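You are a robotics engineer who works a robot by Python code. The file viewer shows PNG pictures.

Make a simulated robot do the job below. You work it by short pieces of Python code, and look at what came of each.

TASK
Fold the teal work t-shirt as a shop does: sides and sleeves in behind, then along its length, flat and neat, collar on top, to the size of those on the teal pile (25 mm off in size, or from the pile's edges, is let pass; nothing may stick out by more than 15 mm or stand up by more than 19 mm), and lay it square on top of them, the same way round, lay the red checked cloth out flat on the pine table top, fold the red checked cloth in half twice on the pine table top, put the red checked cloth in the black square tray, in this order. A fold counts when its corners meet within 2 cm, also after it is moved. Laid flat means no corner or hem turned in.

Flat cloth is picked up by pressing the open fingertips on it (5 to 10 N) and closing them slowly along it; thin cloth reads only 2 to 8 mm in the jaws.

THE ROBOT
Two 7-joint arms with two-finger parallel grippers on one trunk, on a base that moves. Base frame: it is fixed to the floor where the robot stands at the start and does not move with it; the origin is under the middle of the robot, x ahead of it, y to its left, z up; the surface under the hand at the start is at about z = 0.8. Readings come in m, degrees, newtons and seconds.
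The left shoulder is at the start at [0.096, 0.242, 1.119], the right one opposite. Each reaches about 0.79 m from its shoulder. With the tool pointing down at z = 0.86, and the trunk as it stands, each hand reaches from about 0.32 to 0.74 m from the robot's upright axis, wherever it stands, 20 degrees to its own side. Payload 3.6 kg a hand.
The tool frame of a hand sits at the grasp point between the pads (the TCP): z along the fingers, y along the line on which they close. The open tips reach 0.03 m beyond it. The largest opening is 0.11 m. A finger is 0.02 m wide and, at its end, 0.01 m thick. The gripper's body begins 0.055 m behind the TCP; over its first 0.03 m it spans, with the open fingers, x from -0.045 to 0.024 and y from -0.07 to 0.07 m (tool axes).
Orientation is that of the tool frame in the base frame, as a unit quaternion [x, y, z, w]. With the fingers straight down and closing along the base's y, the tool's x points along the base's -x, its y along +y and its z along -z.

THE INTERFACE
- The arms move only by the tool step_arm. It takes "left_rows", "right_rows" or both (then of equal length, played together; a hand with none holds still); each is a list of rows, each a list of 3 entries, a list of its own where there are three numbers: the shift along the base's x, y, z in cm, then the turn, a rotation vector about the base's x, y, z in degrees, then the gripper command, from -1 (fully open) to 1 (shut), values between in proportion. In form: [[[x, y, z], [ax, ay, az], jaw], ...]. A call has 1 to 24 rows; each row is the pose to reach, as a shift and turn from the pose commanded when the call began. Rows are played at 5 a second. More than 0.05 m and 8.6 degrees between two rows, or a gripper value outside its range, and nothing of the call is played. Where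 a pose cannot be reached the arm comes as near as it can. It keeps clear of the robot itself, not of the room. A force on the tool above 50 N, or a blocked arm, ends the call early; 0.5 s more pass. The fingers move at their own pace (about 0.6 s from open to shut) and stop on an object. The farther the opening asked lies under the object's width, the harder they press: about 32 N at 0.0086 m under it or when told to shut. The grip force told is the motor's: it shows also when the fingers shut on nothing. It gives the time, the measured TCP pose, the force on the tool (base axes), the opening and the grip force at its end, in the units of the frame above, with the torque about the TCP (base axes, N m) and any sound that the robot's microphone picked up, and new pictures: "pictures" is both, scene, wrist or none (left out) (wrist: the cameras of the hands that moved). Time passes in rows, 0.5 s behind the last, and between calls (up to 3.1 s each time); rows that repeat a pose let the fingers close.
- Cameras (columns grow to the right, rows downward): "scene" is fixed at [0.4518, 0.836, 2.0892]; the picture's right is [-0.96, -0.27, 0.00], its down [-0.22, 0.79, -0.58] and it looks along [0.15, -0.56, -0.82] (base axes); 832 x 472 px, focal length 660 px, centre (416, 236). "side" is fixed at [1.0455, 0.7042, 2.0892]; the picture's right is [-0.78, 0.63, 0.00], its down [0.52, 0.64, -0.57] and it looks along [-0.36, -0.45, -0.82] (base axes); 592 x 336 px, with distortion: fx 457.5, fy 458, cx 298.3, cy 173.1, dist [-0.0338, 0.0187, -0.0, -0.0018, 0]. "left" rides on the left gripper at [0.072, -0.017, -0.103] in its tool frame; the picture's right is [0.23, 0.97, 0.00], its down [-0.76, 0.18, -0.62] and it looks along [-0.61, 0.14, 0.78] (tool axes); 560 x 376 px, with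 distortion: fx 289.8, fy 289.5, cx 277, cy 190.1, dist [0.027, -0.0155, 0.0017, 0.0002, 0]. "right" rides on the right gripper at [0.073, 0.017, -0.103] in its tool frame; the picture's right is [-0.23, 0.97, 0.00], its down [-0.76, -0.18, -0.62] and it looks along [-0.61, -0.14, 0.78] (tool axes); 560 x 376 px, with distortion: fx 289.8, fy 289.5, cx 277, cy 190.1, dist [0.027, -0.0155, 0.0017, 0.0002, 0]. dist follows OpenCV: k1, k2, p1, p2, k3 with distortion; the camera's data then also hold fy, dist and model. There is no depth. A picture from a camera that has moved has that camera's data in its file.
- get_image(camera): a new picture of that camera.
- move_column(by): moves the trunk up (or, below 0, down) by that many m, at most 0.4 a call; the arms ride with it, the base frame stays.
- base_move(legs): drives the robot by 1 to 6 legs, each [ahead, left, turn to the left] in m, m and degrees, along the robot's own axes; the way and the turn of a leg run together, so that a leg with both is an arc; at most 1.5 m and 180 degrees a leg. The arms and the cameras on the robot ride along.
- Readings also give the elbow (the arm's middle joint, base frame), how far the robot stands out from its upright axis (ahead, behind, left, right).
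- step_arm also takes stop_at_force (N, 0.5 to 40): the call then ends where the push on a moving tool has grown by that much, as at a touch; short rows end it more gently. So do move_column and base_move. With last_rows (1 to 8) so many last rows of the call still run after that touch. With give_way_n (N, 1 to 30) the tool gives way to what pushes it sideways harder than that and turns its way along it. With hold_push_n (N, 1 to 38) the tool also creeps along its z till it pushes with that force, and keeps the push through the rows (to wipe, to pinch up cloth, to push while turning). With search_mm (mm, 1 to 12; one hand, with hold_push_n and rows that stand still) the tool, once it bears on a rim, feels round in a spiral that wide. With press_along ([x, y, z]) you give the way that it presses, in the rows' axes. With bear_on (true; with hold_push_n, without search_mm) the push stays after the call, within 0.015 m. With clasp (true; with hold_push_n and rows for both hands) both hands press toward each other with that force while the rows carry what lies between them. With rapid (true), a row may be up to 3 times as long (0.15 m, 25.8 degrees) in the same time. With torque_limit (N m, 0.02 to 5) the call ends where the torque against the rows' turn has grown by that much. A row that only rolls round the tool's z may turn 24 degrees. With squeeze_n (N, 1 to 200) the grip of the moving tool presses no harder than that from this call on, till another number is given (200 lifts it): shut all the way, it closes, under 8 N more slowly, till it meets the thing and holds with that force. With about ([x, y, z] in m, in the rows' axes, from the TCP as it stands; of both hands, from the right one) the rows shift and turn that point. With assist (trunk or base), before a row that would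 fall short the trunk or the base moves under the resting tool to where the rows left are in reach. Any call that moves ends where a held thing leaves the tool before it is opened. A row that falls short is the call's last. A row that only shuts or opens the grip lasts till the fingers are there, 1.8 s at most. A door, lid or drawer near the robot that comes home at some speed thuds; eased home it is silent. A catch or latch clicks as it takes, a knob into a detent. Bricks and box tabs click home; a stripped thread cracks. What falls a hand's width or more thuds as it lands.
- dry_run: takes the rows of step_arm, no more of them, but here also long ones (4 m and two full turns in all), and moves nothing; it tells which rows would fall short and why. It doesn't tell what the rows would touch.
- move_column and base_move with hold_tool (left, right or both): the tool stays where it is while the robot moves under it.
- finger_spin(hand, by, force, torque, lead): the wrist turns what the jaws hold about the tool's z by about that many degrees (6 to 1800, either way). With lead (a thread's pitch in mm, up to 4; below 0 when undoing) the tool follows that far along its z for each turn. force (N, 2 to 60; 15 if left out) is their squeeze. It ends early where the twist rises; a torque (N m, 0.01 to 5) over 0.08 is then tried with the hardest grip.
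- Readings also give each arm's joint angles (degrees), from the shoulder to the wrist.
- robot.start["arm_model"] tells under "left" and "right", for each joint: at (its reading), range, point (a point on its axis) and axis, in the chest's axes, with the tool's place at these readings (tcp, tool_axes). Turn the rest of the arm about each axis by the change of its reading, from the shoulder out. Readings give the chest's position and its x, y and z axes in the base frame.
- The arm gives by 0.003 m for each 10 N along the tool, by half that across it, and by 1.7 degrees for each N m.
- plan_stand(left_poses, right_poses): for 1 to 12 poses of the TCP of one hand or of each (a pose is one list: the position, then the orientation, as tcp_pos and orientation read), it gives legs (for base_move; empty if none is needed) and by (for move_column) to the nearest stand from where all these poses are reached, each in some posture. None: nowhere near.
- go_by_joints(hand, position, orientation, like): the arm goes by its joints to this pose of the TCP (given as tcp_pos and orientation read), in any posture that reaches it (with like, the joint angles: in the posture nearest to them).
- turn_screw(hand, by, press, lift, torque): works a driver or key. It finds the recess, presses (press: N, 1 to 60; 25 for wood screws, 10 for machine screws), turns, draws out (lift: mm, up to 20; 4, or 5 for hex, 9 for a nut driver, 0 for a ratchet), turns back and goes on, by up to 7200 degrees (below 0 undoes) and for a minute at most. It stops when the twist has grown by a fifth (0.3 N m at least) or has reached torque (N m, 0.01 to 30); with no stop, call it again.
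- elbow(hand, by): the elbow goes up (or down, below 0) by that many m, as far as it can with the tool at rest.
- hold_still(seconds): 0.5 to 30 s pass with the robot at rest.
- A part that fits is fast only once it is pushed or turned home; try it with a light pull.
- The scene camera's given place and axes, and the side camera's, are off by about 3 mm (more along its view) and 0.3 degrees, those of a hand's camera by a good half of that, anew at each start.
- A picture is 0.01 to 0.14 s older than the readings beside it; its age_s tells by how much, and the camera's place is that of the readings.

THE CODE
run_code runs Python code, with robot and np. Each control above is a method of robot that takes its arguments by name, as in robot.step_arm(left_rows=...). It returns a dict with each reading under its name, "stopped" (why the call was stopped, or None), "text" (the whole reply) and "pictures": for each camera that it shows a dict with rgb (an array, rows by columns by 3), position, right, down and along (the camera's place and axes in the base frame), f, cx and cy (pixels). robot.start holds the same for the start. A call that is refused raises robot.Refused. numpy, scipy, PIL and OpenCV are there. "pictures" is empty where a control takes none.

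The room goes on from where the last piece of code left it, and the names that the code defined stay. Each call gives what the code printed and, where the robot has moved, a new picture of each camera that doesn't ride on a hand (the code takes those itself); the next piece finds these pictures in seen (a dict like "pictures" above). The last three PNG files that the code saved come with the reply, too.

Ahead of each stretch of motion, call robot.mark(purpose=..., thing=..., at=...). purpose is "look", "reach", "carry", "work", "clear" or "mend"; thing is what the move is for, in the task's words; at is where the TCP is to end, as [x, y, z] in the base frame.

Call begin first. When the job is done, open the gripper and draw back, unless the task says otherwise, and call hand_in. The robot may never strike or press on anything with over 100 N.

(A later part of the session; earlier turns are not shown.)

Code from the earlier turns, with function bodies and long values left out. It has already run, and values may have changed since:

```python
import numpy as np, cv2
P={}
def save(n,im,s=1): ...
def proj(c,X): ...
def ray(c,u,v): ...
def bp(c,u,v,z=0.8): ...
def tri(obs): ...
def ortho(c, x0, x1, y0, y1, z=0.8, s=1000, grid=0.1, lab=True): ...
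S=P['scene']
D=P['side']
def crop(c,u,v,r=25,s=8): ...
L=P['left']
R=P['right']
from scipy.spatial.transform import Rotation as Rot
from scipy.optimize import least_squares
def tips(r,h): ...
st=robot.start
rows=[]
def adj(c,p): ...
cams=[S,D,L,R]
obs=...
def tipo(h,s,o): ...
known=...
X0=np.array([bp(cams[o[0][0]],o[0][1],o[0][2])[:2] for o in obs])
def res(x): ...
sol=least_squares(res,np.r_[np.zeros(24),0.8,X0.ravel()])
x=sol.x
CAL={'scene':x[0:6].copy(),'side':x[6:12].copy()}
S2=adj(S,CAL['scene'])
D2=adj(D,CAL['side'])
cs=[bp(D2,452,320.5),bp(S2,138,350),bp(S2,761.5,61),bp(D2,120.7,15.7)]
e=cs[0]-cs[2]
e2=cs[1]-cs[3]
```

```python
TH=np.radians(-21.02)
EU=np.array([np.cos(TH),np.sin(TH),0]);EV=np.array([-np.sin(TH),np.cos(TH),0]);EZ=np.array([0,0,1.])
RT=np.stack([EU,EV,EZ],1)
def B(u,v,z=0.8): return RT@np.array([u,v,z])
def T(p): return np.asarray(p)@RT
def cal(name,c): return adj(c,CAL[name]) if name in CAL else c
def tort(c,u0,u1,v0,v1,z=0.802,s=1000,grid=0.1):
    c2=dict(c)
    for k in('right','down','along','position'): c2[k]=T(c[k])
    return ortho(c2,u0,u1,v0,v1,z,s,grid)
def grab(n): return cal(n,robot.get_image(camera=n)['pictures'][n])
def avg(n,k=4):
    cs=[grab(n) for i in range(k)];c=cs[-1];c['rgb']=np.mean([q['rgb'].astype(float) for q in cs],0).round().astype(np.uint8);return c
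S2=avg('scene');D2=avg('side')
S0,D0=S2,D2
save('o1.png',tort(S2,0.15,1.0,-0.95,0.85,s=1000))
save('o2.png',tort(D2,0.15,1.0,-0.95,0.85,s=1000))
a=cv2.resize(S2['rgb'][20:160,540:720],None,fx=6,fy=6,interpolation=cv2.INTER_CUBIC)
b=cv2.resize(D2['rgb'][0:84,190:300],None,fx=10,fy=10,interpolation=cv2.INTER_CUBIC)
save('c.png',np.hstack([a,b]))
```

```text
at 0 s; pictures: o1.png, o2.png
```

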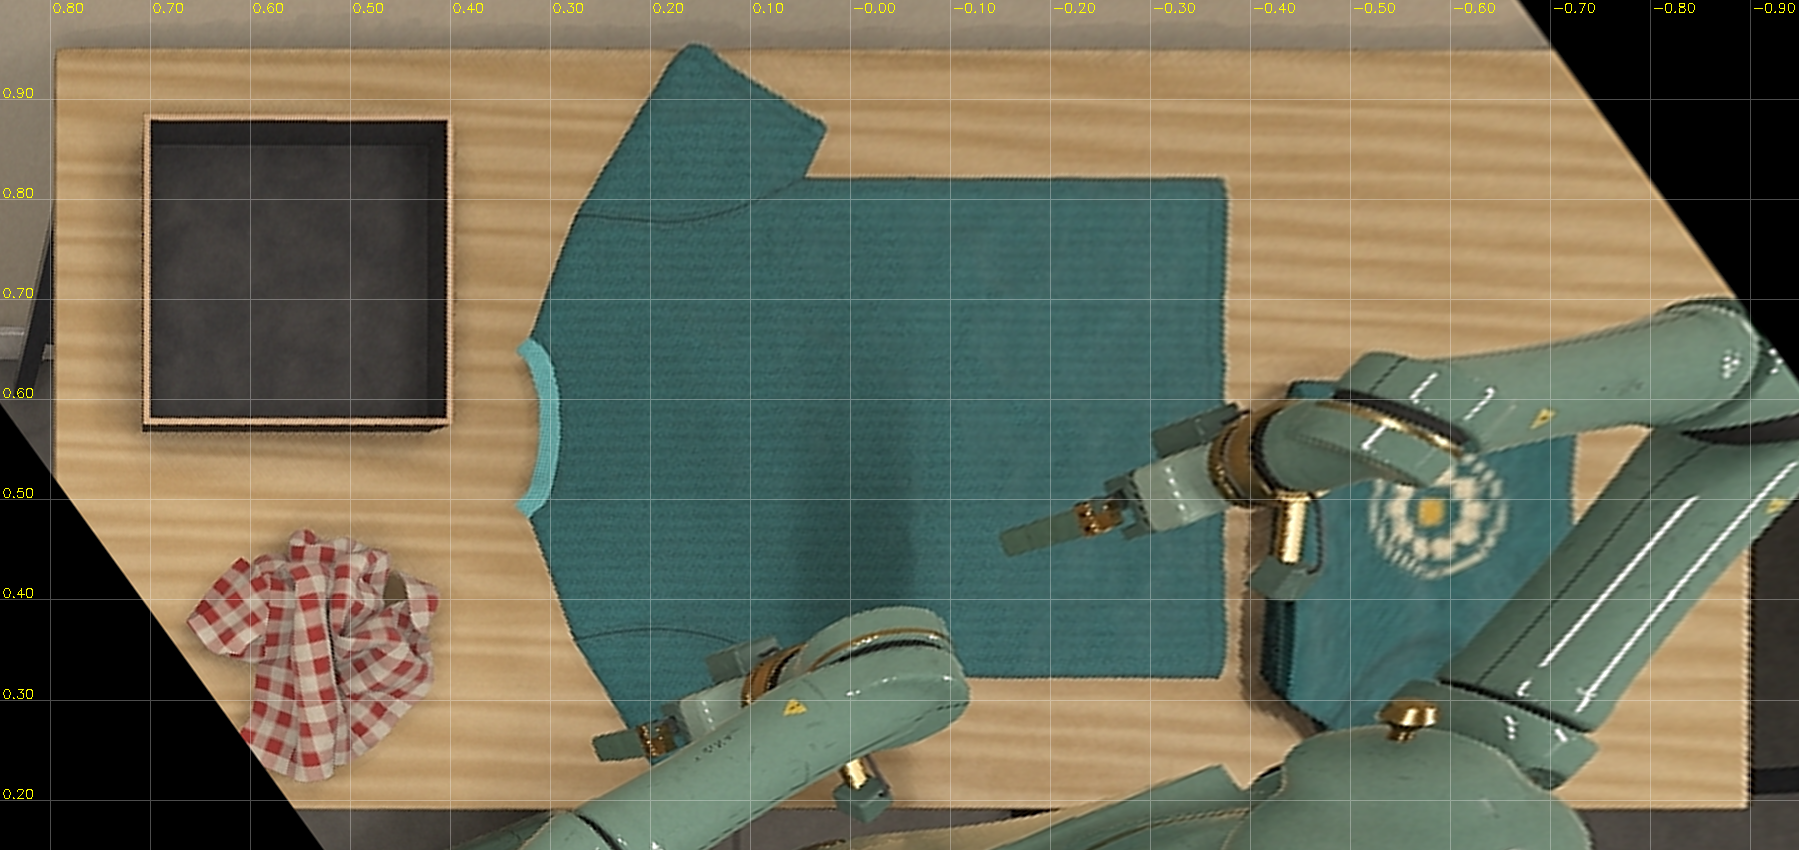

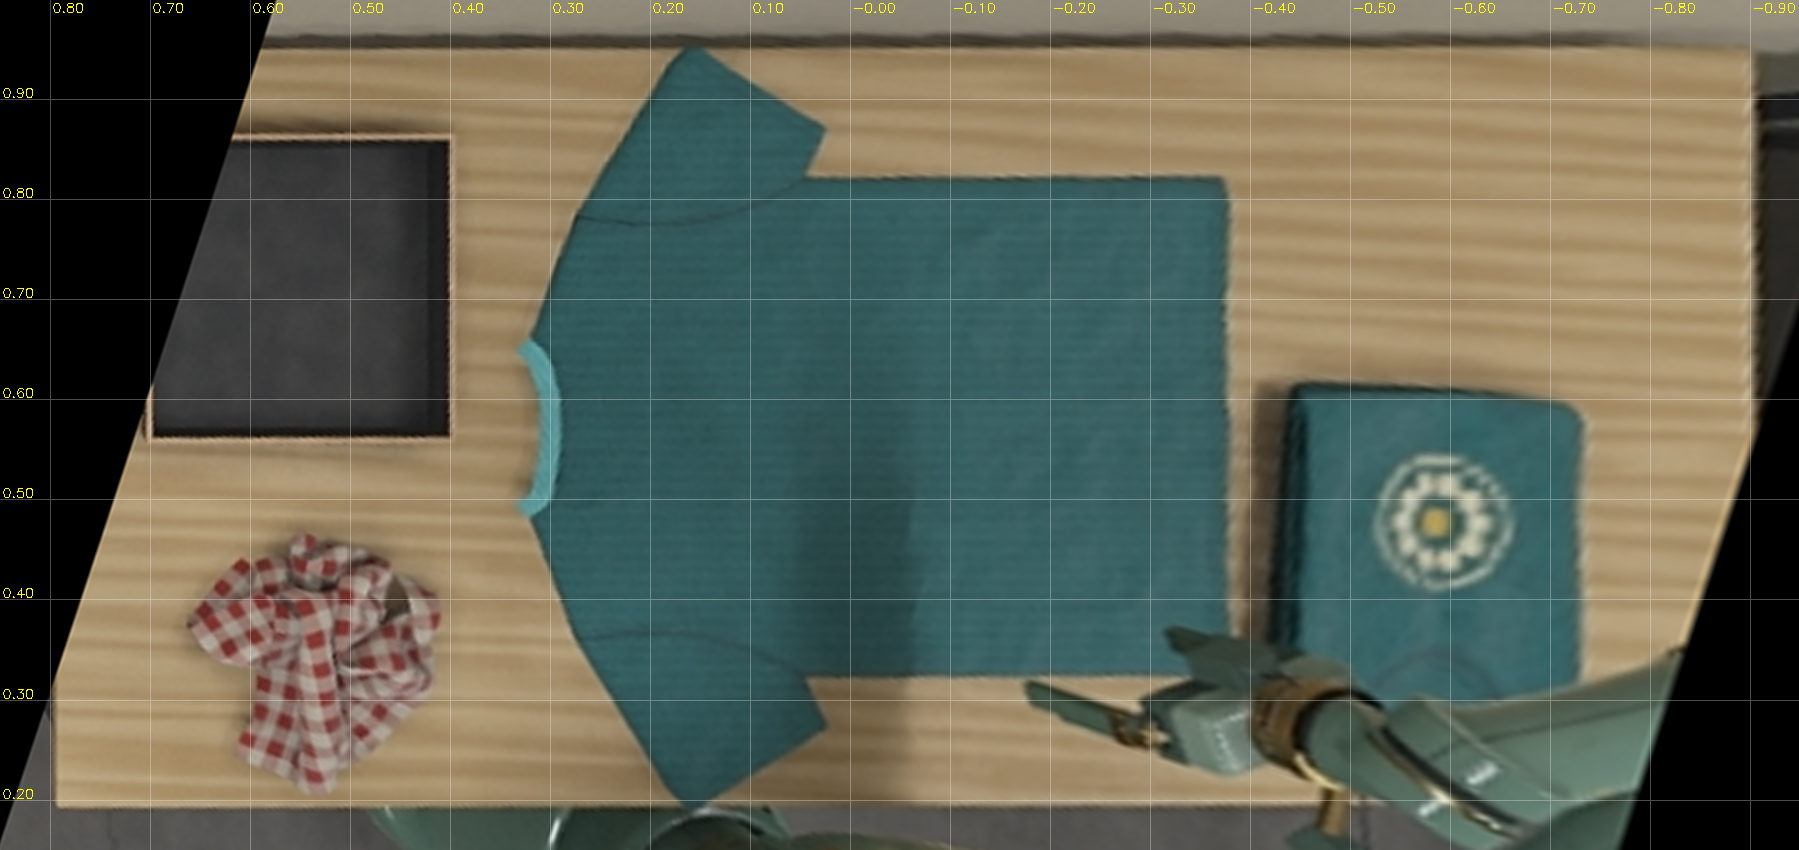

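View /workdir/runs/start0/c.png

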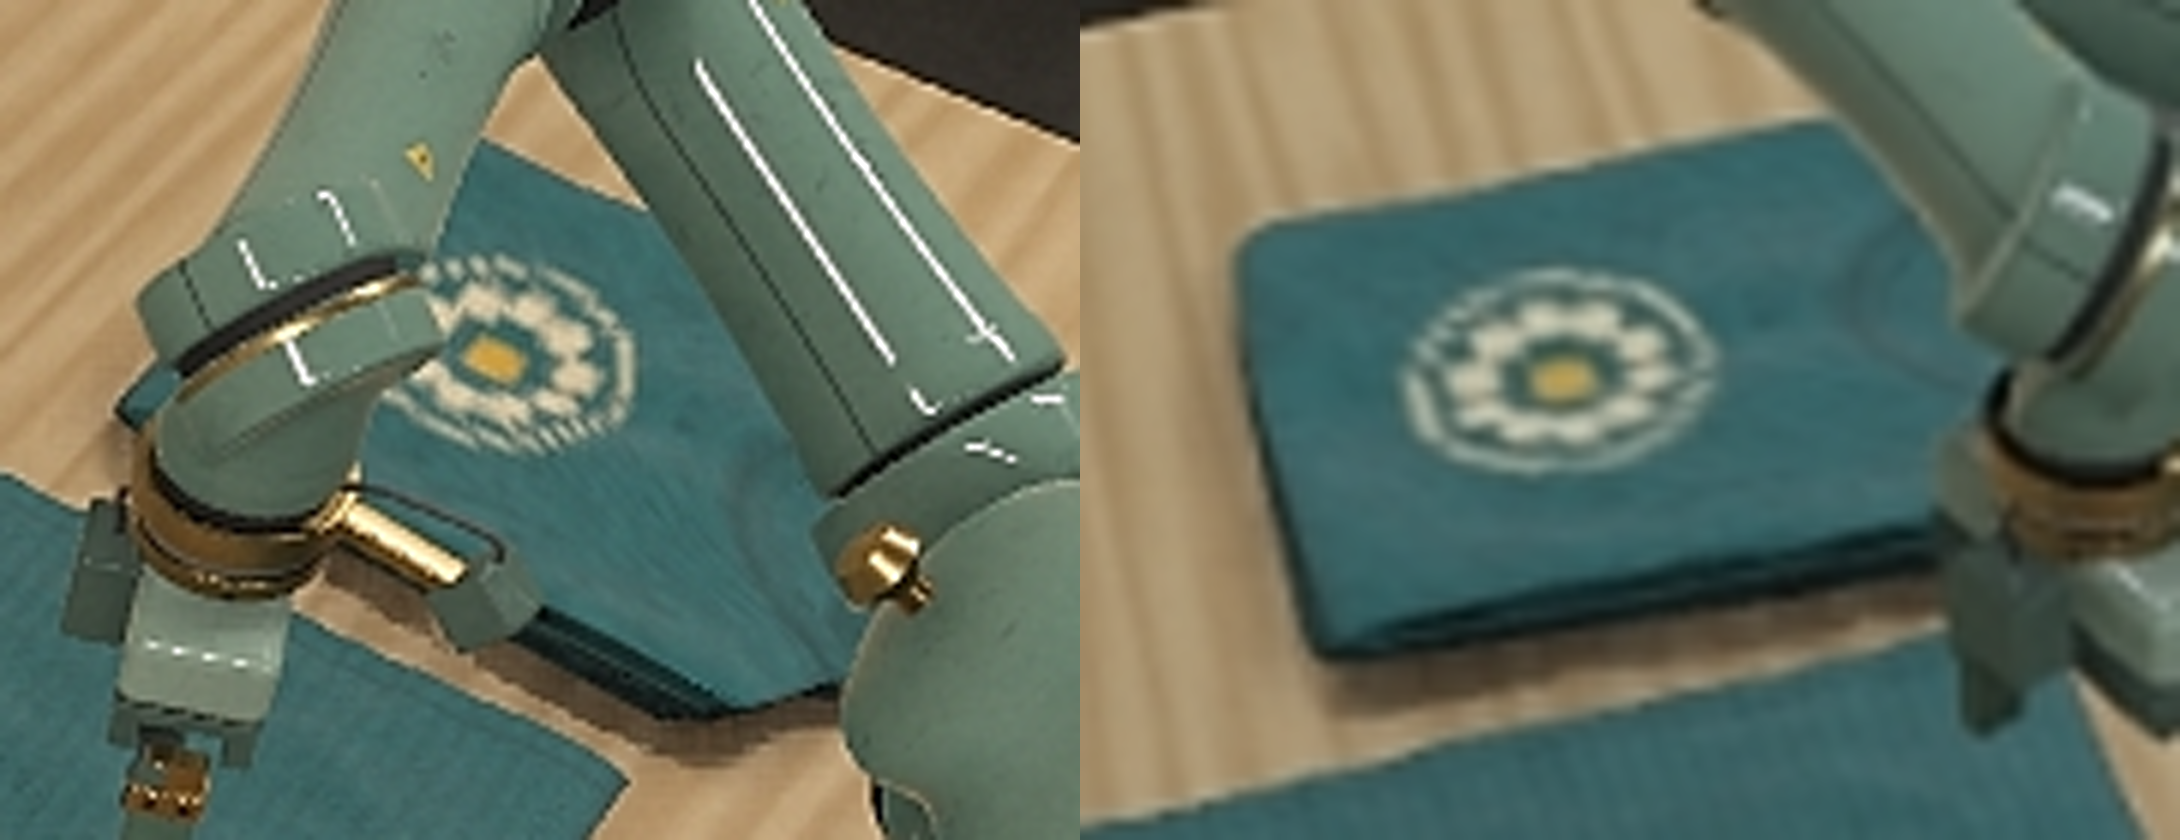

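```python
R0=Rot.from_quat([0,1,0,0]);RTr=Rot.from_matrix(RT)
def ori(yaw=0,pitch=0,roll=0):
    # table frame: yaw about z; pitch>0 points the fingers to +u; roll>0 points the fingers to +v
    return RTr*Rot.from_euler('x',roll,degrees=True)*Rot.from_euler('y',-pitch,degrees=True)*Rot.from_euler('z',yaw,degrees=True)*R0
def pose(u,v,z,*a): return [*map(float,B(u,v,z)),*map(float,ori(*a).as_quat())]
print(T(ori(0,30,0).apply([0,0,1])),T(ori(0,0,30).apply([0,0,1])))
for nm,l,r in [('far v',[pose(.9,.125,.83)],[pose(.8,-.35,.83)]),
               ('far 30',[pose(.89,.125,.83,0,30)],[pose(.79,-.35,.83,0,30)]),
               ('far 45',[pose(.88,.125,.83,0,45)],[pose(.78,-.35,.83,0,45)]),
               ('far .8',[pose(.8,.125,.83)],[pose(.72,-.35,.83)]),
               ('near',[pose(.24,.125,.83),pose(.63,.125,.83)],[pose(.34,-.35,.83),pose(.53,-.35,.83)])]:
    try:
        q=robot.plan_stand(left_poses=l,right_poses=r);print(nm,q['text'])
    except Exception as e: print(nm,e)
```

```text
[ 5.00000000e-01 -2.01626998e-17 -8.66025404e-01] [ 1.54369452e-17  5.00000000e-01 -8.66025404e-01]
far v legs: None
by: None
far 30 legs: None
by: None
far 45 legs: [[0.0, -0.225, 0.0], [0.0, 0.0, -30.0]]
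by: 0.0
far .8 legs: None
by: None
near legs: [[0.0, -0.3, 0.0], [0.0, 0.0, -30.0]]
by: 0.1
at 0 s; pictures: scene, side
```

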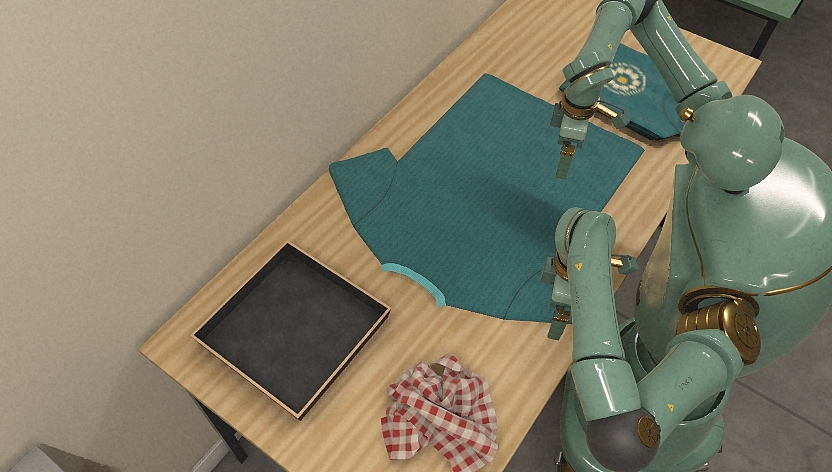

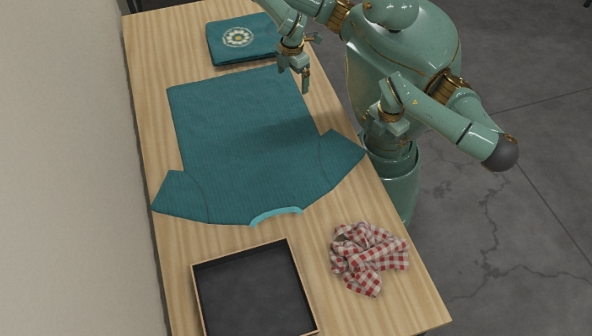

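```python
def drawcirc(c,im,sc,r,z,col,cx=0.003,cy=-0.004):
    a=np.linspace(0,2*np.pi,100);X=np.c_[cx+r*np.cos(a),cy+r*np.sin(a),np.full(100,z)]
    uv=(proj(c,X)+.5)*sc
    cv2.polylines(im,[uv.astype(np.int32)],True,col,1)
ims=[]
for c,sc,box in((S2,3,(540,100,832,472)),(D2,4.5,(300,0,520,248))):
    im=cv2.resize(np.clip(c['rgb']*1.3,0,255).astype(np.uint8),None,fx=sc,fy=sc,interpolation=cv2.INTER_CUBIC)
    drawcirc(c,im,sc,0.12,0.8,(255,0,0));drawcirc(c,im,sc,0.15,0.8,(255,255,0));drawcirc(c,im,sc,0.12,0.6,(0,255,255));drawcirc(c,im,sc,0.27,0.2,(255,0,255))
    ims.append(im[int(box[1]*sc):int(box[3]*sc),int(box[0]*sc):int(box[2]*sc)])
save('c.png',np.hstack([i[:1116] for i in ims]))
print(tri([(S2,676,164),(D2,346.7,42.7)]))
cur=robot.start
def rowto(h,p,Rt,jaw,base=None):
    p0=np.array(cur[h+'_tcp_pos']);Rq=Rot.from_quat(cur[h+'_orientation'])
    return [list(map(float,(p-p0)*100)),list(map(float,np.degrees((Rt*Rq.inv()).as_rotvec()))),jaw]
for x,pit in[(0.70,0),(0.75,0),(0.8,0),(0.8,30),(0.85,30),(0.85,45),(0.9,45)]:
    q=robot.dry_run(left_rows=[rowto('left',np.array([x,0.22,0.83]),Rot.from_euler('y',-pit,degrees=True)*R0,0)])
    print(x,pit,q['text'])
```

```text
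(array([ 0.17438971, -0.12407237,  1.11560302]), [array([ 0.4, -0.9]), array([0.2, 0.6])])
0.7 0 left hand would fall short: row 1 (row 1: the arm is stretched; short by 0.01 m and 0.0 degrees; the last pose is in reach with the trunk moved by -0.15 m; with assist the robot looks for a place from which the rows are in reach)
0.75 0 left hand would fall short: row 1 (row 1: the arm is stretched; short by 0.065 m and 0.0 degrees; the last pose is in reach with the trunk moved by -0.15 m; with assist the robot looks for a place from which the rows are in reach)
0.8 0 left hand would fall short: row 1 (row 1: the arm is stretched; short by 0.118 m and 0.0 degrees; no clear posture reaches the last pose from here; it does with the base 0.1 m ahead and 0.0 to the left and the trunk moved by -0.15; with assist the robot looks for a place from which the rows are in reach)
0.8 30 left hand would fall short: row 1 (row 1: the arm is stretched; short by 0.024 m and 1.0 degrees; the last pose is in reach with the trunk moved by -0.15 m; with assist the robot looks for a place from which the rows are in reach)
0.85 30 left hand would fall short: row 1 (row 1: the arm is stretched; short by 0.083 m and 4.0 degrees; the last pose is in reach with the trunk moved by -0.15 m; with assist the robot looks for a place from which the rows are in reach)
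0.85 45 left hand would fall short: row 1 (row 1: the arm is stretched; short by 0.043 m and 3.0 degrees; the last pose is in reach with the trunk moved by -0.15 m; with assist the robot looks for a place from which the rows are in reach)
0.9 45 left hand would fall short: row 1 (row 1: the arm is stretched; short by 0.103 m and 8.0 degrees; the last pose is in reach with the trunk moved by -0.15 m; with assist the robot looks for a place from which the rows are in reach)
at 0 s; pictures: scene, side, c.png
```

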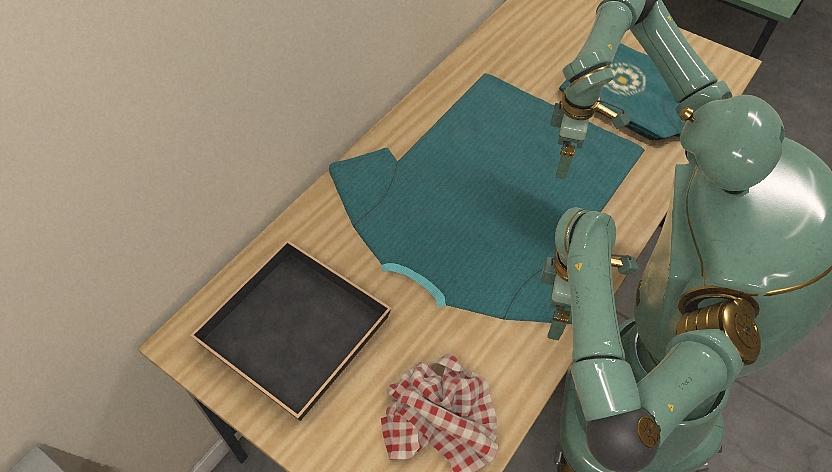

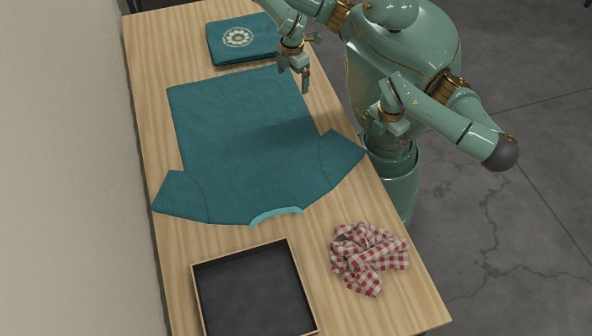

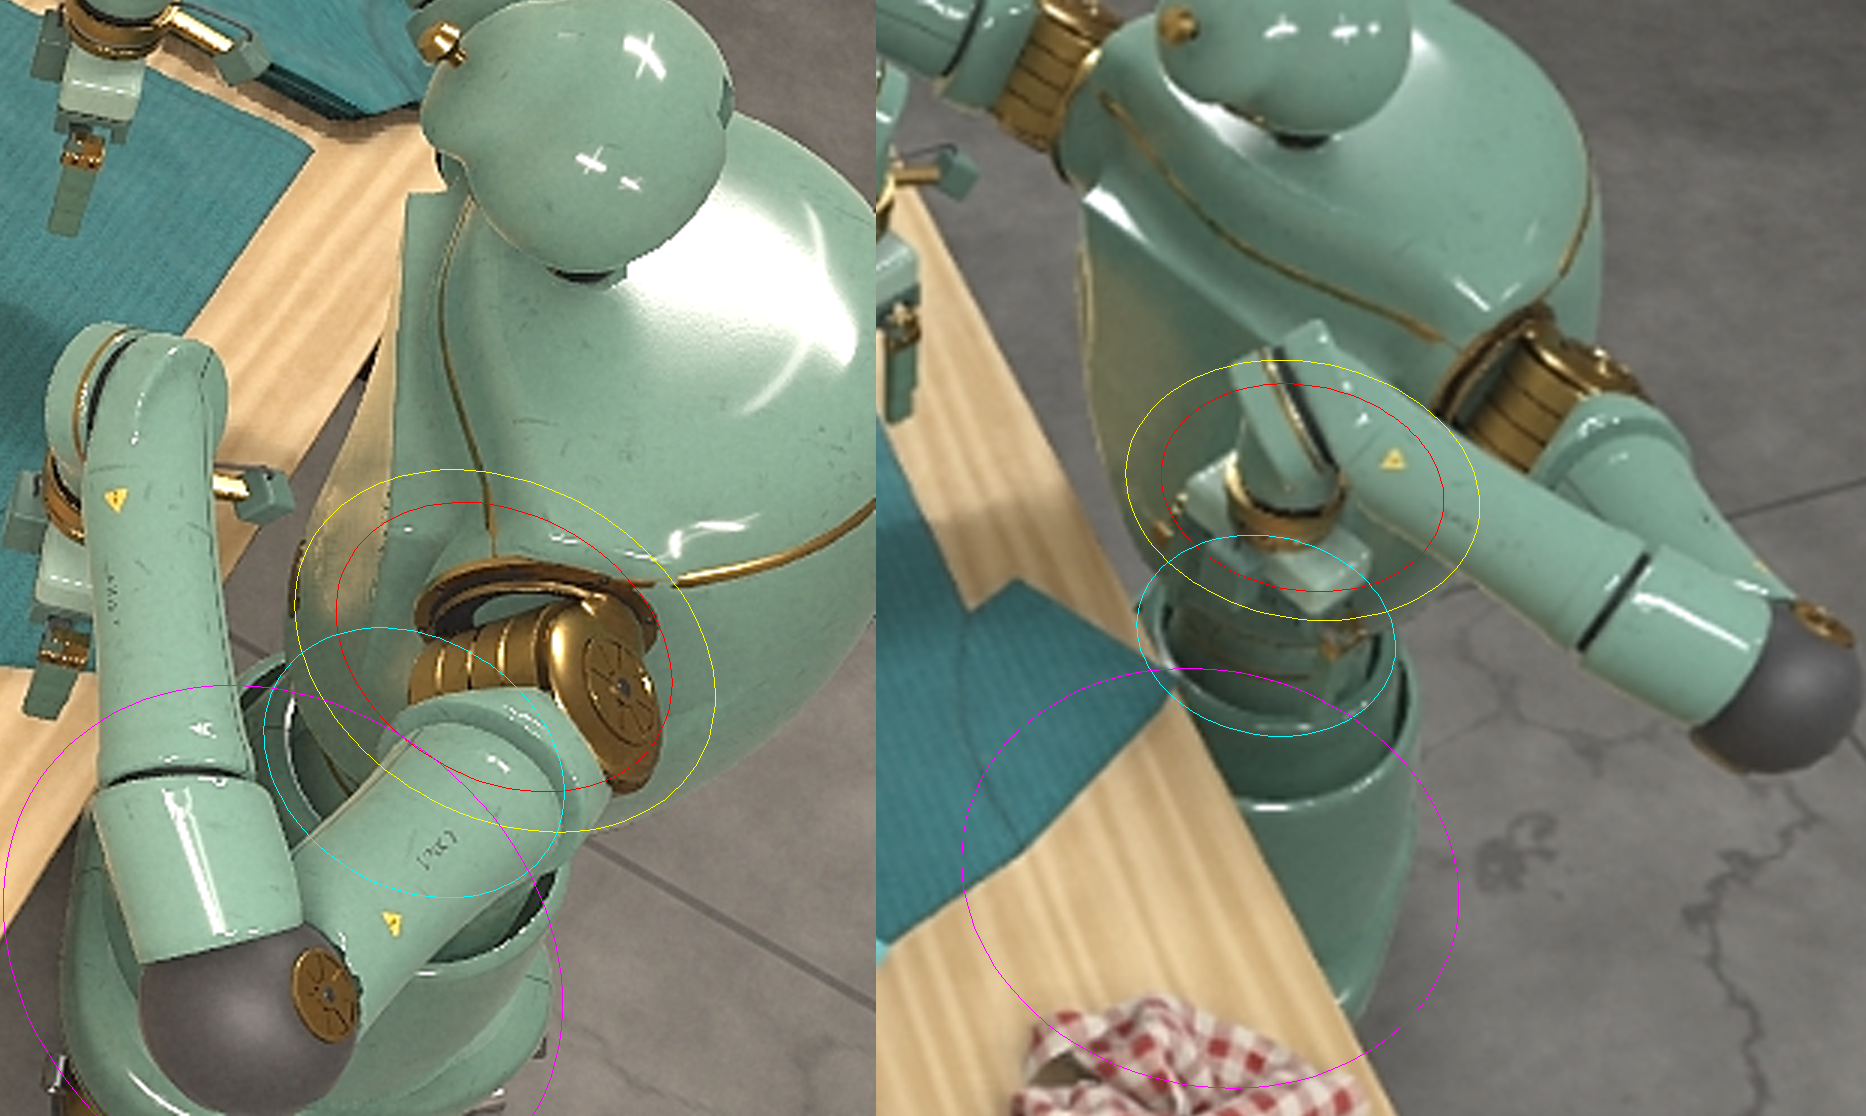

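```python
def upd(r):
    global cur
    cur=r; return r
def stand():
    x,y,h=cur['robot x, y, heading']; t=T([x,y,0]); return t[0],t[1],h-np.degrees(TH)
def leg_to(u,v,hd):
    x,y,h=cur['robot x, y, heading']; d=B(u,v,0)[:2]-[x,y]; dh=hd+np.degrees(TH)-h
    a=np.radians(h+dh/2); k=np.sinc(np.radians(dh/2)/np.pi)
    return [float((np.cos(a)*d[0]+np.sin(a)*d[1])/k),float((-np.sin(a)*d[0]+np.cos(a)*d[1])/k),float(dh)]
def show(r=None):
    r=r or cur
    print('t',r['clock'],'stopped:',r['stopped'],'stand',np.round(stand(),3))
    for h in('left','right'):
        if h+'_tcp_pos' not in r: continue
        Rq=RTr.inv()*Rot.from_quat(r[h+'_orientation'])*R0.inv()
        e=Rq.as_euler('zyx',degrees=True)
        print(' ',h,T(r[h+'_tcp_pos']).round(4),'ypr',np.round([e[0],-e[1],e[2]],1),'F',T(r[h+'_contact_force']).round(1),'w',r[h+'_width'],'g',r[h+'_grasp_force'],r.get(h+'_joint angles'))
lg=leg_to(-0.225,-0.11,0);print(lg)
robot.mark(purpose='reach',thing='teal work t-shirt, near sleeve and hem corner',at=B(0.232,0.142,0.83).tolist())
r=upd(robot.base_move(legs=[lg]));print(r['text']);show()
S2=avg('scene');D2=avg('side')
save('o1.png',np.hstack([tort(S2,0.15,0.7,-0.85,-0.3,z=0.835,s=1600,grid=0.05),tort(D2,0.15,0.7,-0.85,-0.3,z=0.835,s=1600,grid=0.05)]))
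```

```text
[-0.2462638493027586, -0.06415290817870435, -21.12]
clock: 2.3
left_tcp_pos: [0.1563, 0.0641, 1.0905]
left_orientation: [0.184, 0.983, 0.002, 0.005]
left_contact_force: [-0.3, 0.1, -0.2]
left_moment: [-0.02, -0.04, 0.0]
left_width: 0.11
left_grasp_force: 0.0
left_joint angles: [136.0, 57.9, -91.3, 131.3, 163.3, -122.0, 117.6]
left_elbow: [0.162, 0.3481, 1.224]
right_tcp_pos: [0.053, -0.2932, 1.0905]
right_orientation: [0.188, 0.982, 0.001, -0.003]
right_contact_force: [0.4, 0.6, 0.0]
right_moment: [-0.09, 0.03, 0.0]
right_width: 0.11
right_grasp_force: 0.0
right_joint angles: [134.3, 41.3, -93.2, 121.5, -97.0, 113.4, -136.6]
right_elbow: [-0.117, -0.527, 1.2522]
trunk travel left (down, up): [-0.236, 0.527]
robot x, y, heading: [-0.249, -0.0164, -21.0]
stands out: [0.45, 0.28, 0.55, 0.48]
chest position: [-0.1804, -0.0449, 1.1226]
chest axes: [[0.9107, -0.3546, -0.212], [0.3628, 0.9319, -0.0002], [0.1976, -0.0767, 0.9773]]
t 2.3 stopped: None stand [-0.227 -0.105  0.02 ]
  left [0.1229 0.1159 1.0905] ypr [-0.2  0.5  0.3] F [-0.3 -0.  -0.2] w 0.11 g 0.0 [136.0, 57.9, -91.3, 131.3, 163.3, -122.0, 117.6]
  right [ 0.1546 -0.2547  1.0905] ypr [-0.7 -0.4  0.1] F [0.2 0.7 0. ] w 0.11 g 0.0 [134.3, 41.3, -93.2, 121.5, -97.0, 113.4, -136.6]
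at 2 s; pictures: scene, side, o1.png
```

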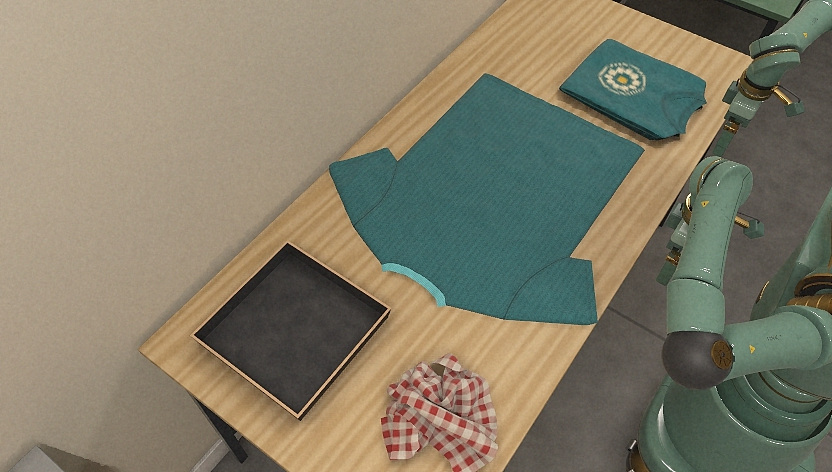

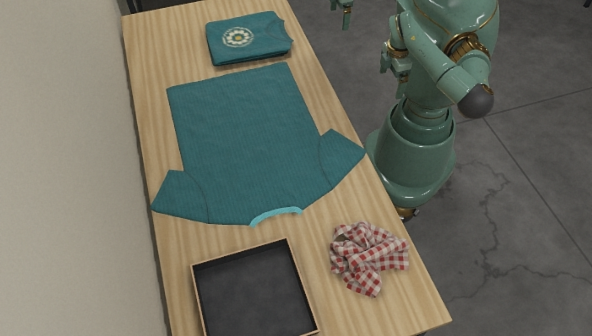

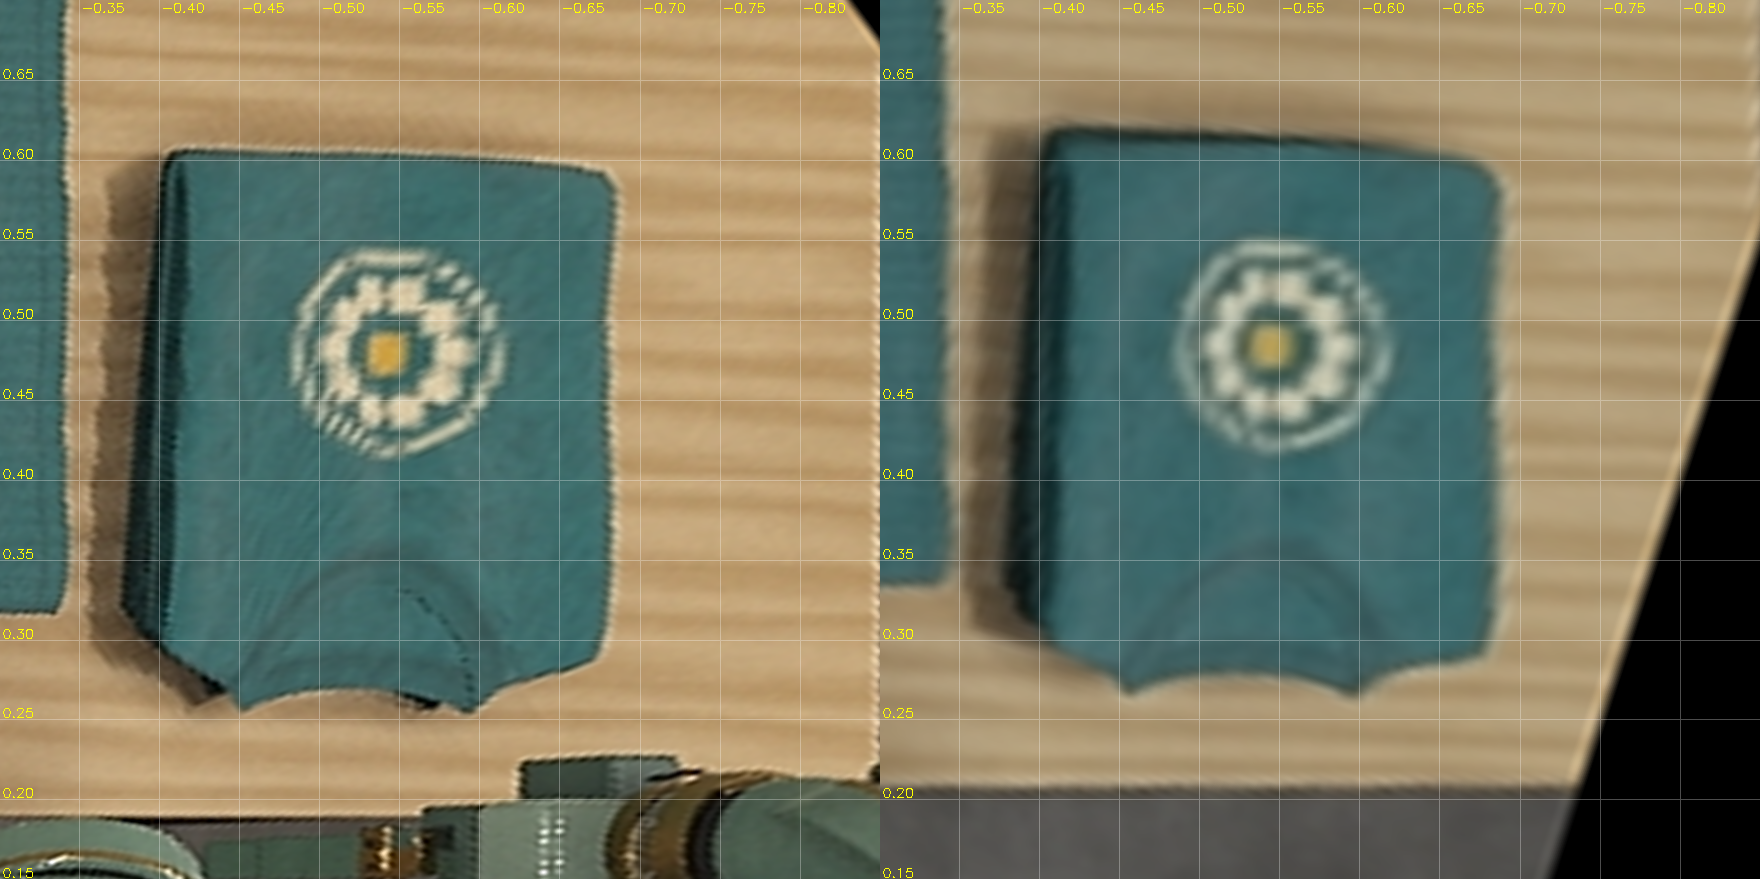

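```python
from scipy.spatial.transform import Slerp
from scipy.interpolate import PchipInterpolator
def jw(w): return float(np.clip(1-w/0.055,-1,1))
JAW={'left':-1.,'right':-1.}
def curpose(h): return T(cur[h+'_tcp_pos']),Rot.from_quat(cur[h+'_orientation'])
def ypr(h):
    e=(RTr.inv()*Rot.from_quat(cur[h+'_orientation'])*R0.inv()).as_euler('zyx',degrees=True);return np.array([e[0],-e[1],e[2]])
def mkrows(h,seq):
    # seq: list of (pos in table frame, (yaw,pitch,roll), jaw)
    p0,q0=curpose(h);rows=[]
    for p,a,j in seq:
        rows.append([[float(x) for x in RT@(np.array(p)-p0)*100],[float(x) for x in np.degrees((ori(*a)*q0.inv()).as_rotvec())],float(j)])
    return rows
def path(h,wps,n,ease=True,ts=None):
    # wps: list of (u,v,z,yaw,pitch,roll,jaw); smooth curve from the present pose
    a0=ypr(h)
    a0[0]+=360*np.round((wps[0][3]-a0[0])/360)
    W=np.array([[*curpose(h)[0],*a0,JAW[h]]]+[list(w) for w in wps],float)
    if ts is None:
        d=np.maximum(np.linalg.norm(np.diff(W[:,:3],axis=0),axis=1)/0.05,np.linalg.norm(np.diff(W[:,3:6],axis=0),axis=1)/8.6)+1e-3
        ts=np.r_[0,np.cumsum(d)]/d.sum()
    else: ts=np.r_[0,ts]
    s=np.arange(1,n+1)/n
    if ease: s=0.5*s+0.5*(0.5-0.5*np.cos(np.pi*s))
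    Q=PchipInterpolator(ts,W)(s) if len(W)>2 else W[0]+np.outer(s,W[1]-W[0])
    return [(q[:3],q[3:6],q[6]) for q in Q]
def play(l=None,r=None,dry=False,quiet=False,**k):
    a={}
    if l is not None: a['left_rows']=mkrows('left',l)
    if r is not None: a['right_rows']=mkrows('right',r)
    if dry:
        q=robot.dry_run(**a);print(q['text']);return q
    q=robot.step_arm(**a,**k);m=dict(cur);m.update(q);upd(m)
    if l is not None: JAW['left']=l[-1][2]
    if r is not None: JAW['right']=r[-1][2]
    if not quiet: show()
    ex=[x for x in q['text'].split('\n') if not any(x.startswith(y) for y in('clock','left_','right_','trunk','robot x','stands','chest'))]
    if ex: print('  >>',ex)
    return q
def hands(name='hands.png',s=1.5):
    global L,R
    L=robot.get_image(camera='left')['pictures']['left'];R=robot.get_image(camera='right')['pictures']['right']
    save(name,np.hstack([L['rgb'],R['rgb']]),s)
j=jw(0.046)
pl=path('left',[(0.225,0.14,0.95,-75,0,0,j),(0.232,0.142,0.875,-90,0,0,j)],16)
pr=path('right',[(0.335,-0.345,0.95,-75,0,0,j),(0.353,-0.356,0.875,-90,0,0,j)],16)
play(pl,pr,dry=True)
for h,pts in(('left',[(0.232,0.142,0.83),(0.09,0.142,0.93),(0.234,0.142,1.0),(0.41,0.142,0.84)]),('right',[(0.353,-0.356,0.83),(0.18,-0.356,0.865),(0.234,-0.356,0.9),(0.30,-0.356,0.84)])):
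    sq=[(p,(-90,0,0),0) for p in pts]
    play(**{h[0]:sq},dry=True)
```

```text
every row is in reach
left hand would fall short: row 2 (row 2: joint 4 at its end (1 is at the shoulder); short by 0.023 m and 0.0 degrees; another posture of the arm reaches the last pose; with assist the robot looks for a place from which the rows are in reach)
every row is in reach
at 2 s; pictures: scene, side
```

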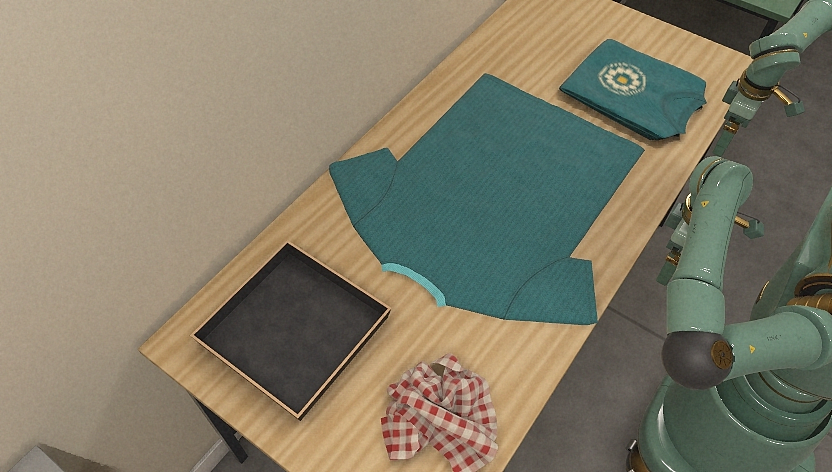

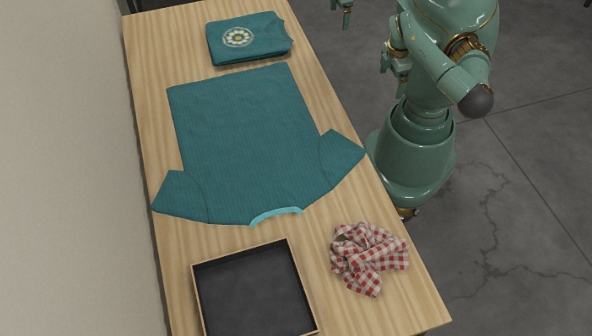

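```python
robot.mark(purpose='reach',thing='teal work t-shirt, near sleeve and hem corner',at=B(0.232,0.142,0.835).tolist())
play(pl,pr)
def marks(c,pts,s=1.5,col=(255,0,0)):
    im=cv2.resize(c['rgb'],None,fx=s,fy=s,interpolation=cv2.INTER_CUBIC)
    for p in pts:
        uv=(proj(c,B(*p))+.5)*s
        if np.all(np.abs(uv)<5000): cv2.drawMarker(im,tuple(int(x) for x in uv),col,cv2.MARKER_CROSS,10,1)
    return im
hands()
save('o1.png',np.hstack([tort(L,0.13,0.40,-0.02,0.30,s=2500,grid=0.05),tort(R,0.22,0.49,-0.52,-0.2,s=2500,grid=0.05)]))
```

```text
t 6.4 stopped: None stand [-0.227 -0.105  0.02 ]
  left [0.2317 0.1415 0.8753] ypr [-89.9  -0.   -0. ] F [0.2 0.2 0. ] w 0.0461 g 0.1 [75.8, 54.1, -67.2, 116.3, 117.6, -120.2, 9.6]
  right [ 0.3527 -0.3565  0.8754] ypr [-89.8  -0.1  -0.1] F [ 0.   0.2 -0.1] w 0.0461 g 0.0 [103.9, 39.5, -102.0, 82.7, -116.0, 94.9, -76.3]
  >> ["left joints allow a turn about the tool's z of: [200.0, -170.0]", "right joints allow a turn about the tool's z of: [270.0, -100.0]"]
at 6 s; pictures: scene, side, hands.png, o1.png
```

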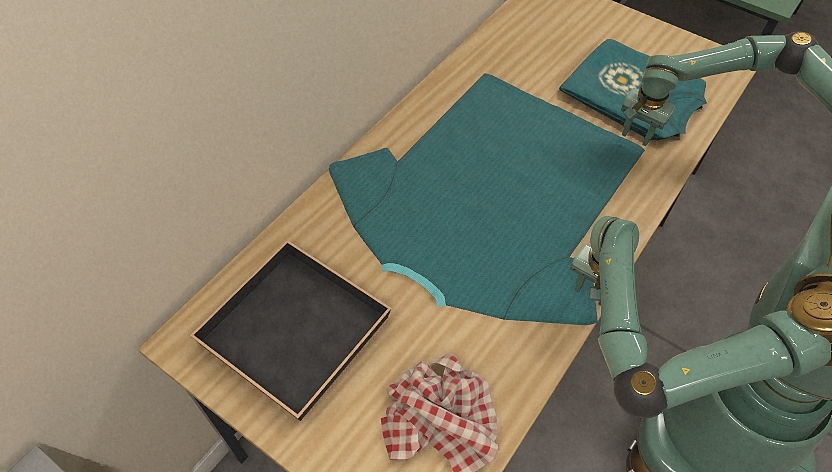

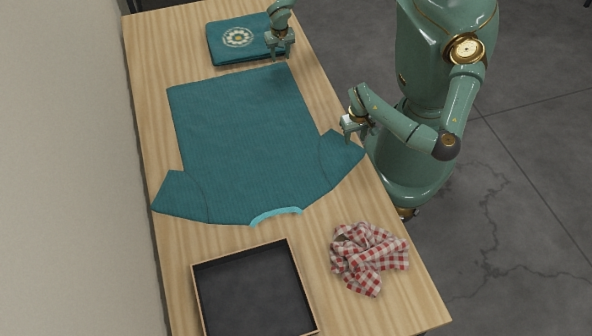

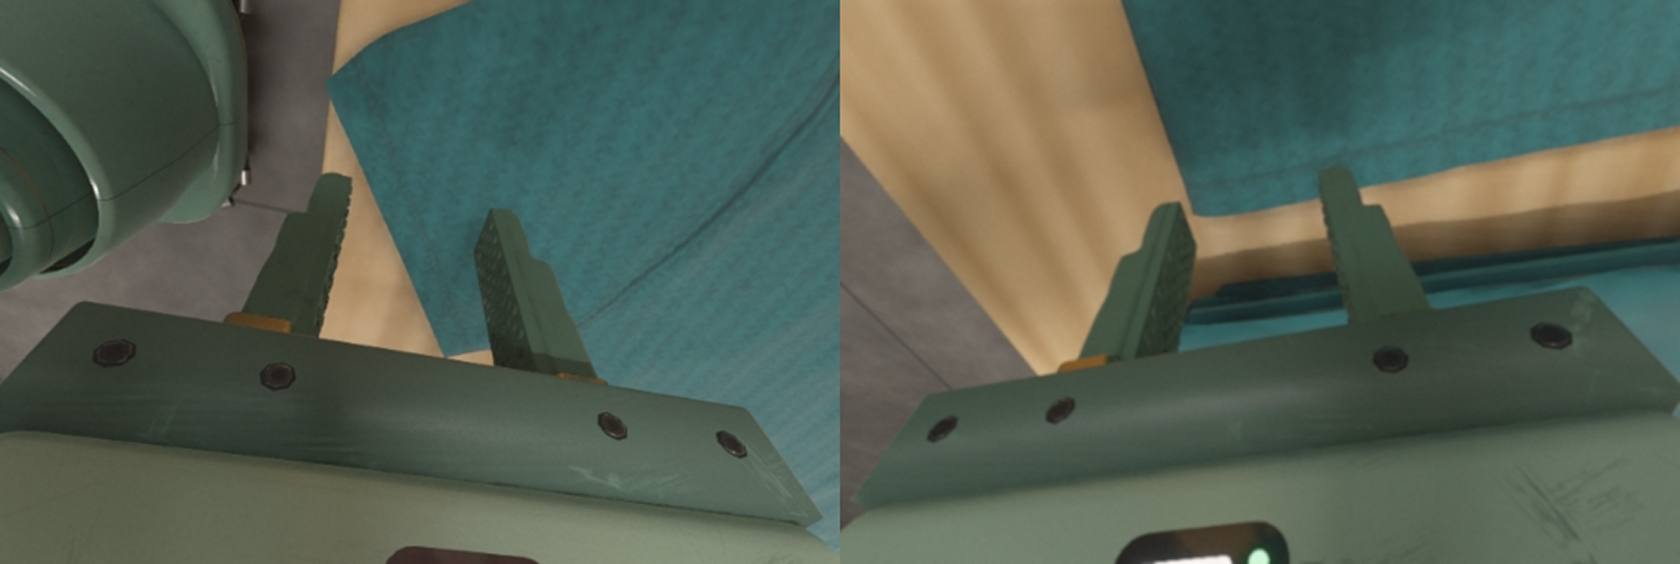

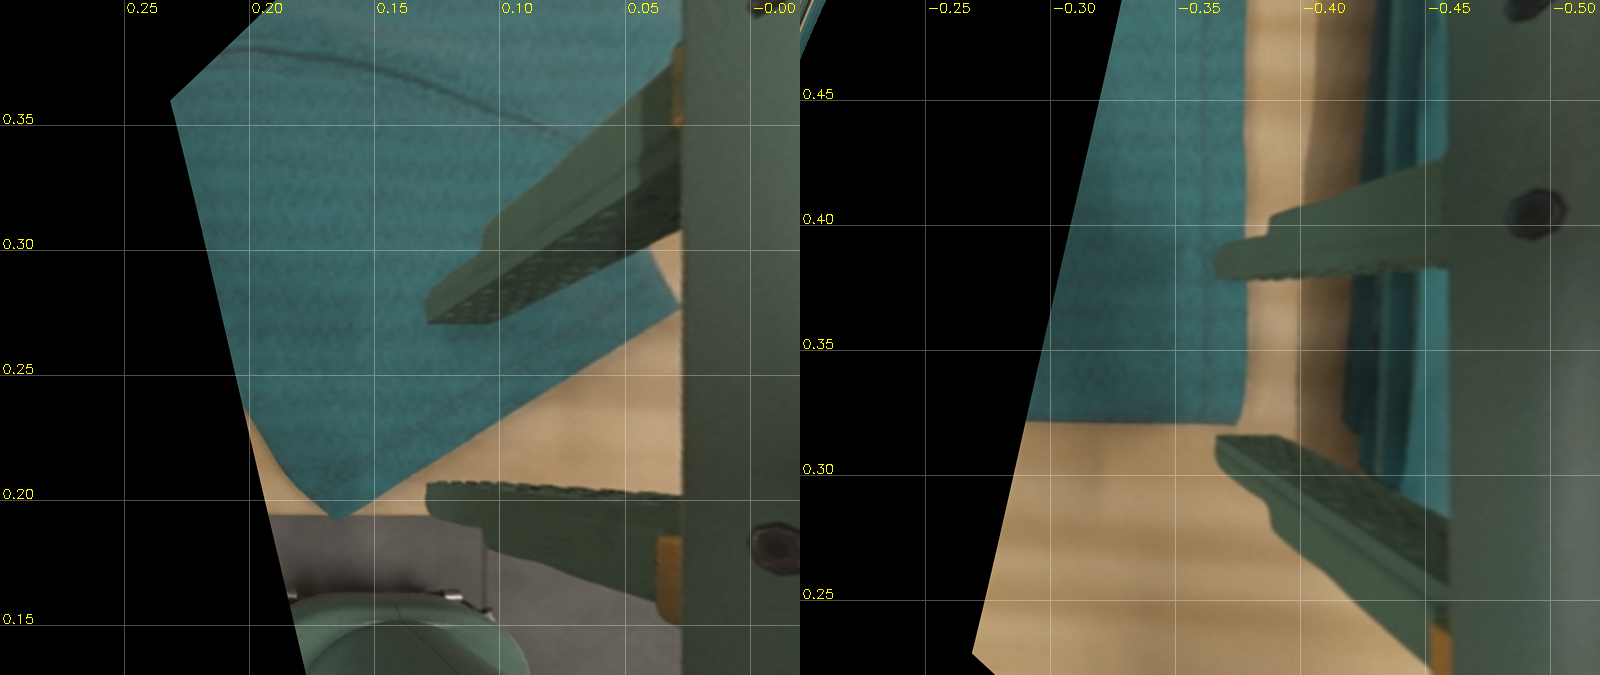

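```python
def still(h,jaws):
    p,_=curpose(h);a=ypr(h);return [(p,a,j) for j in jaws]
pl=path('left',[(0.233,0.153,0.842,-90,0,0,j)],3)
pr=path('right',[(0.352,-0.358,0.842,-90,0,0,j)],3)
play(pl,pr,quiet=True)
q=play(still('left',[j]*5),still('right',[j]*5),hold_push_n=7)
```

```text
>> ["left joints allow a turn about the tool's z of: [190.0, -170.0]", "right joints allow a turn about the tool's z of: [270.0, -100.0]"]
t 9.4 stopped: None stand [-0.227 -0.105  0.02 ]
  left [0.232  0.1534 0.8322] ypr [-90.    0.2   0. ] F [ 0.4 -0.2  4. ] w 0.0461 g 0.0 [68.5, 54.6, -66.1, 113.8, 108.7, -114.4, 2.7]
  right [ 0.3517 -0.3579  0.8357] ypr [-90.3   0.3  -0.1] F [0.  0.2 7.6] w 0.0461 g 0.1 [99.1, 38.9, -102.1, 81.1, -117.2, 90.2, -74.0]
  >> ["left joints allow a turn about the tool's z of: [180.0, -170.0]", "right joints allow a turn about the tool's z of: [270.0, -100.0]"]
at 9 s; pictures: scene, side
```

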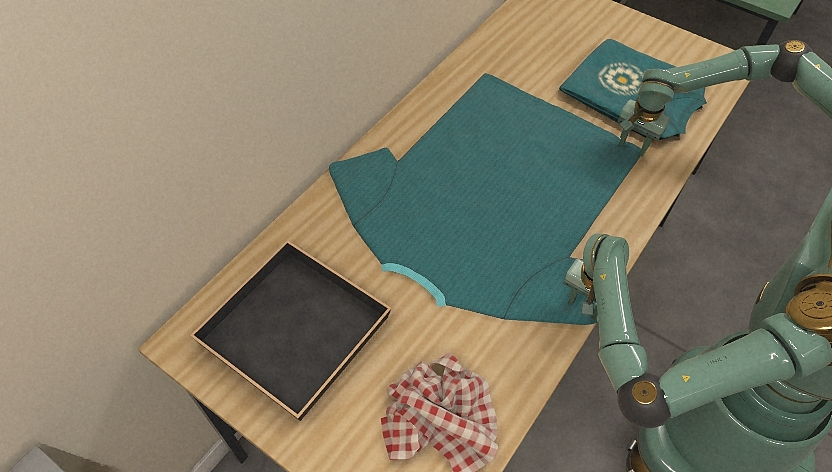

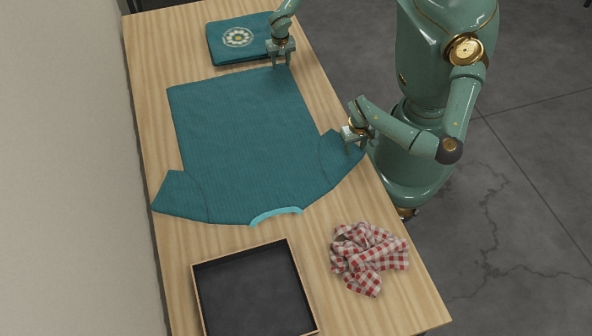

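```python
cl=[j,j]+[jw(w) for w in(0.040,0.034,0.028,0.022,0.016,0.010)]+[1,1]
q=play(still('left',cl),still('right',cl),hold_push_n=7)
hands()
```

```text
t 17.6 stopped: None stand [-0.227 -0.105  0.02 ]
  left [0.2325 0.1531 0.832 ] ypr [-90.1   0.1  -0.1] F [-1.4  0.5  9. ] w 0.0038 g 7.0 [68.5, 54.6, -66.1, 113.7, 108.6, -114.2, 2.5]
  right [ 0.3511 -0.3572  0.8359] ypr [-90.3   0.6  -0.1] F [0.9 0.5 6.3] w 0.0042 g 32.0 [99.1, 39.1, -102.0, 81.7, -117.5, 89.9, -73.4]
  >> ["left joints allow a turn about the tool's z of: [180.0, -170.0]", "right joints allow a turn about the tool's z of: [270.0, -100.0]"]
at 18 s; pictures: scene, side, hands.png
```

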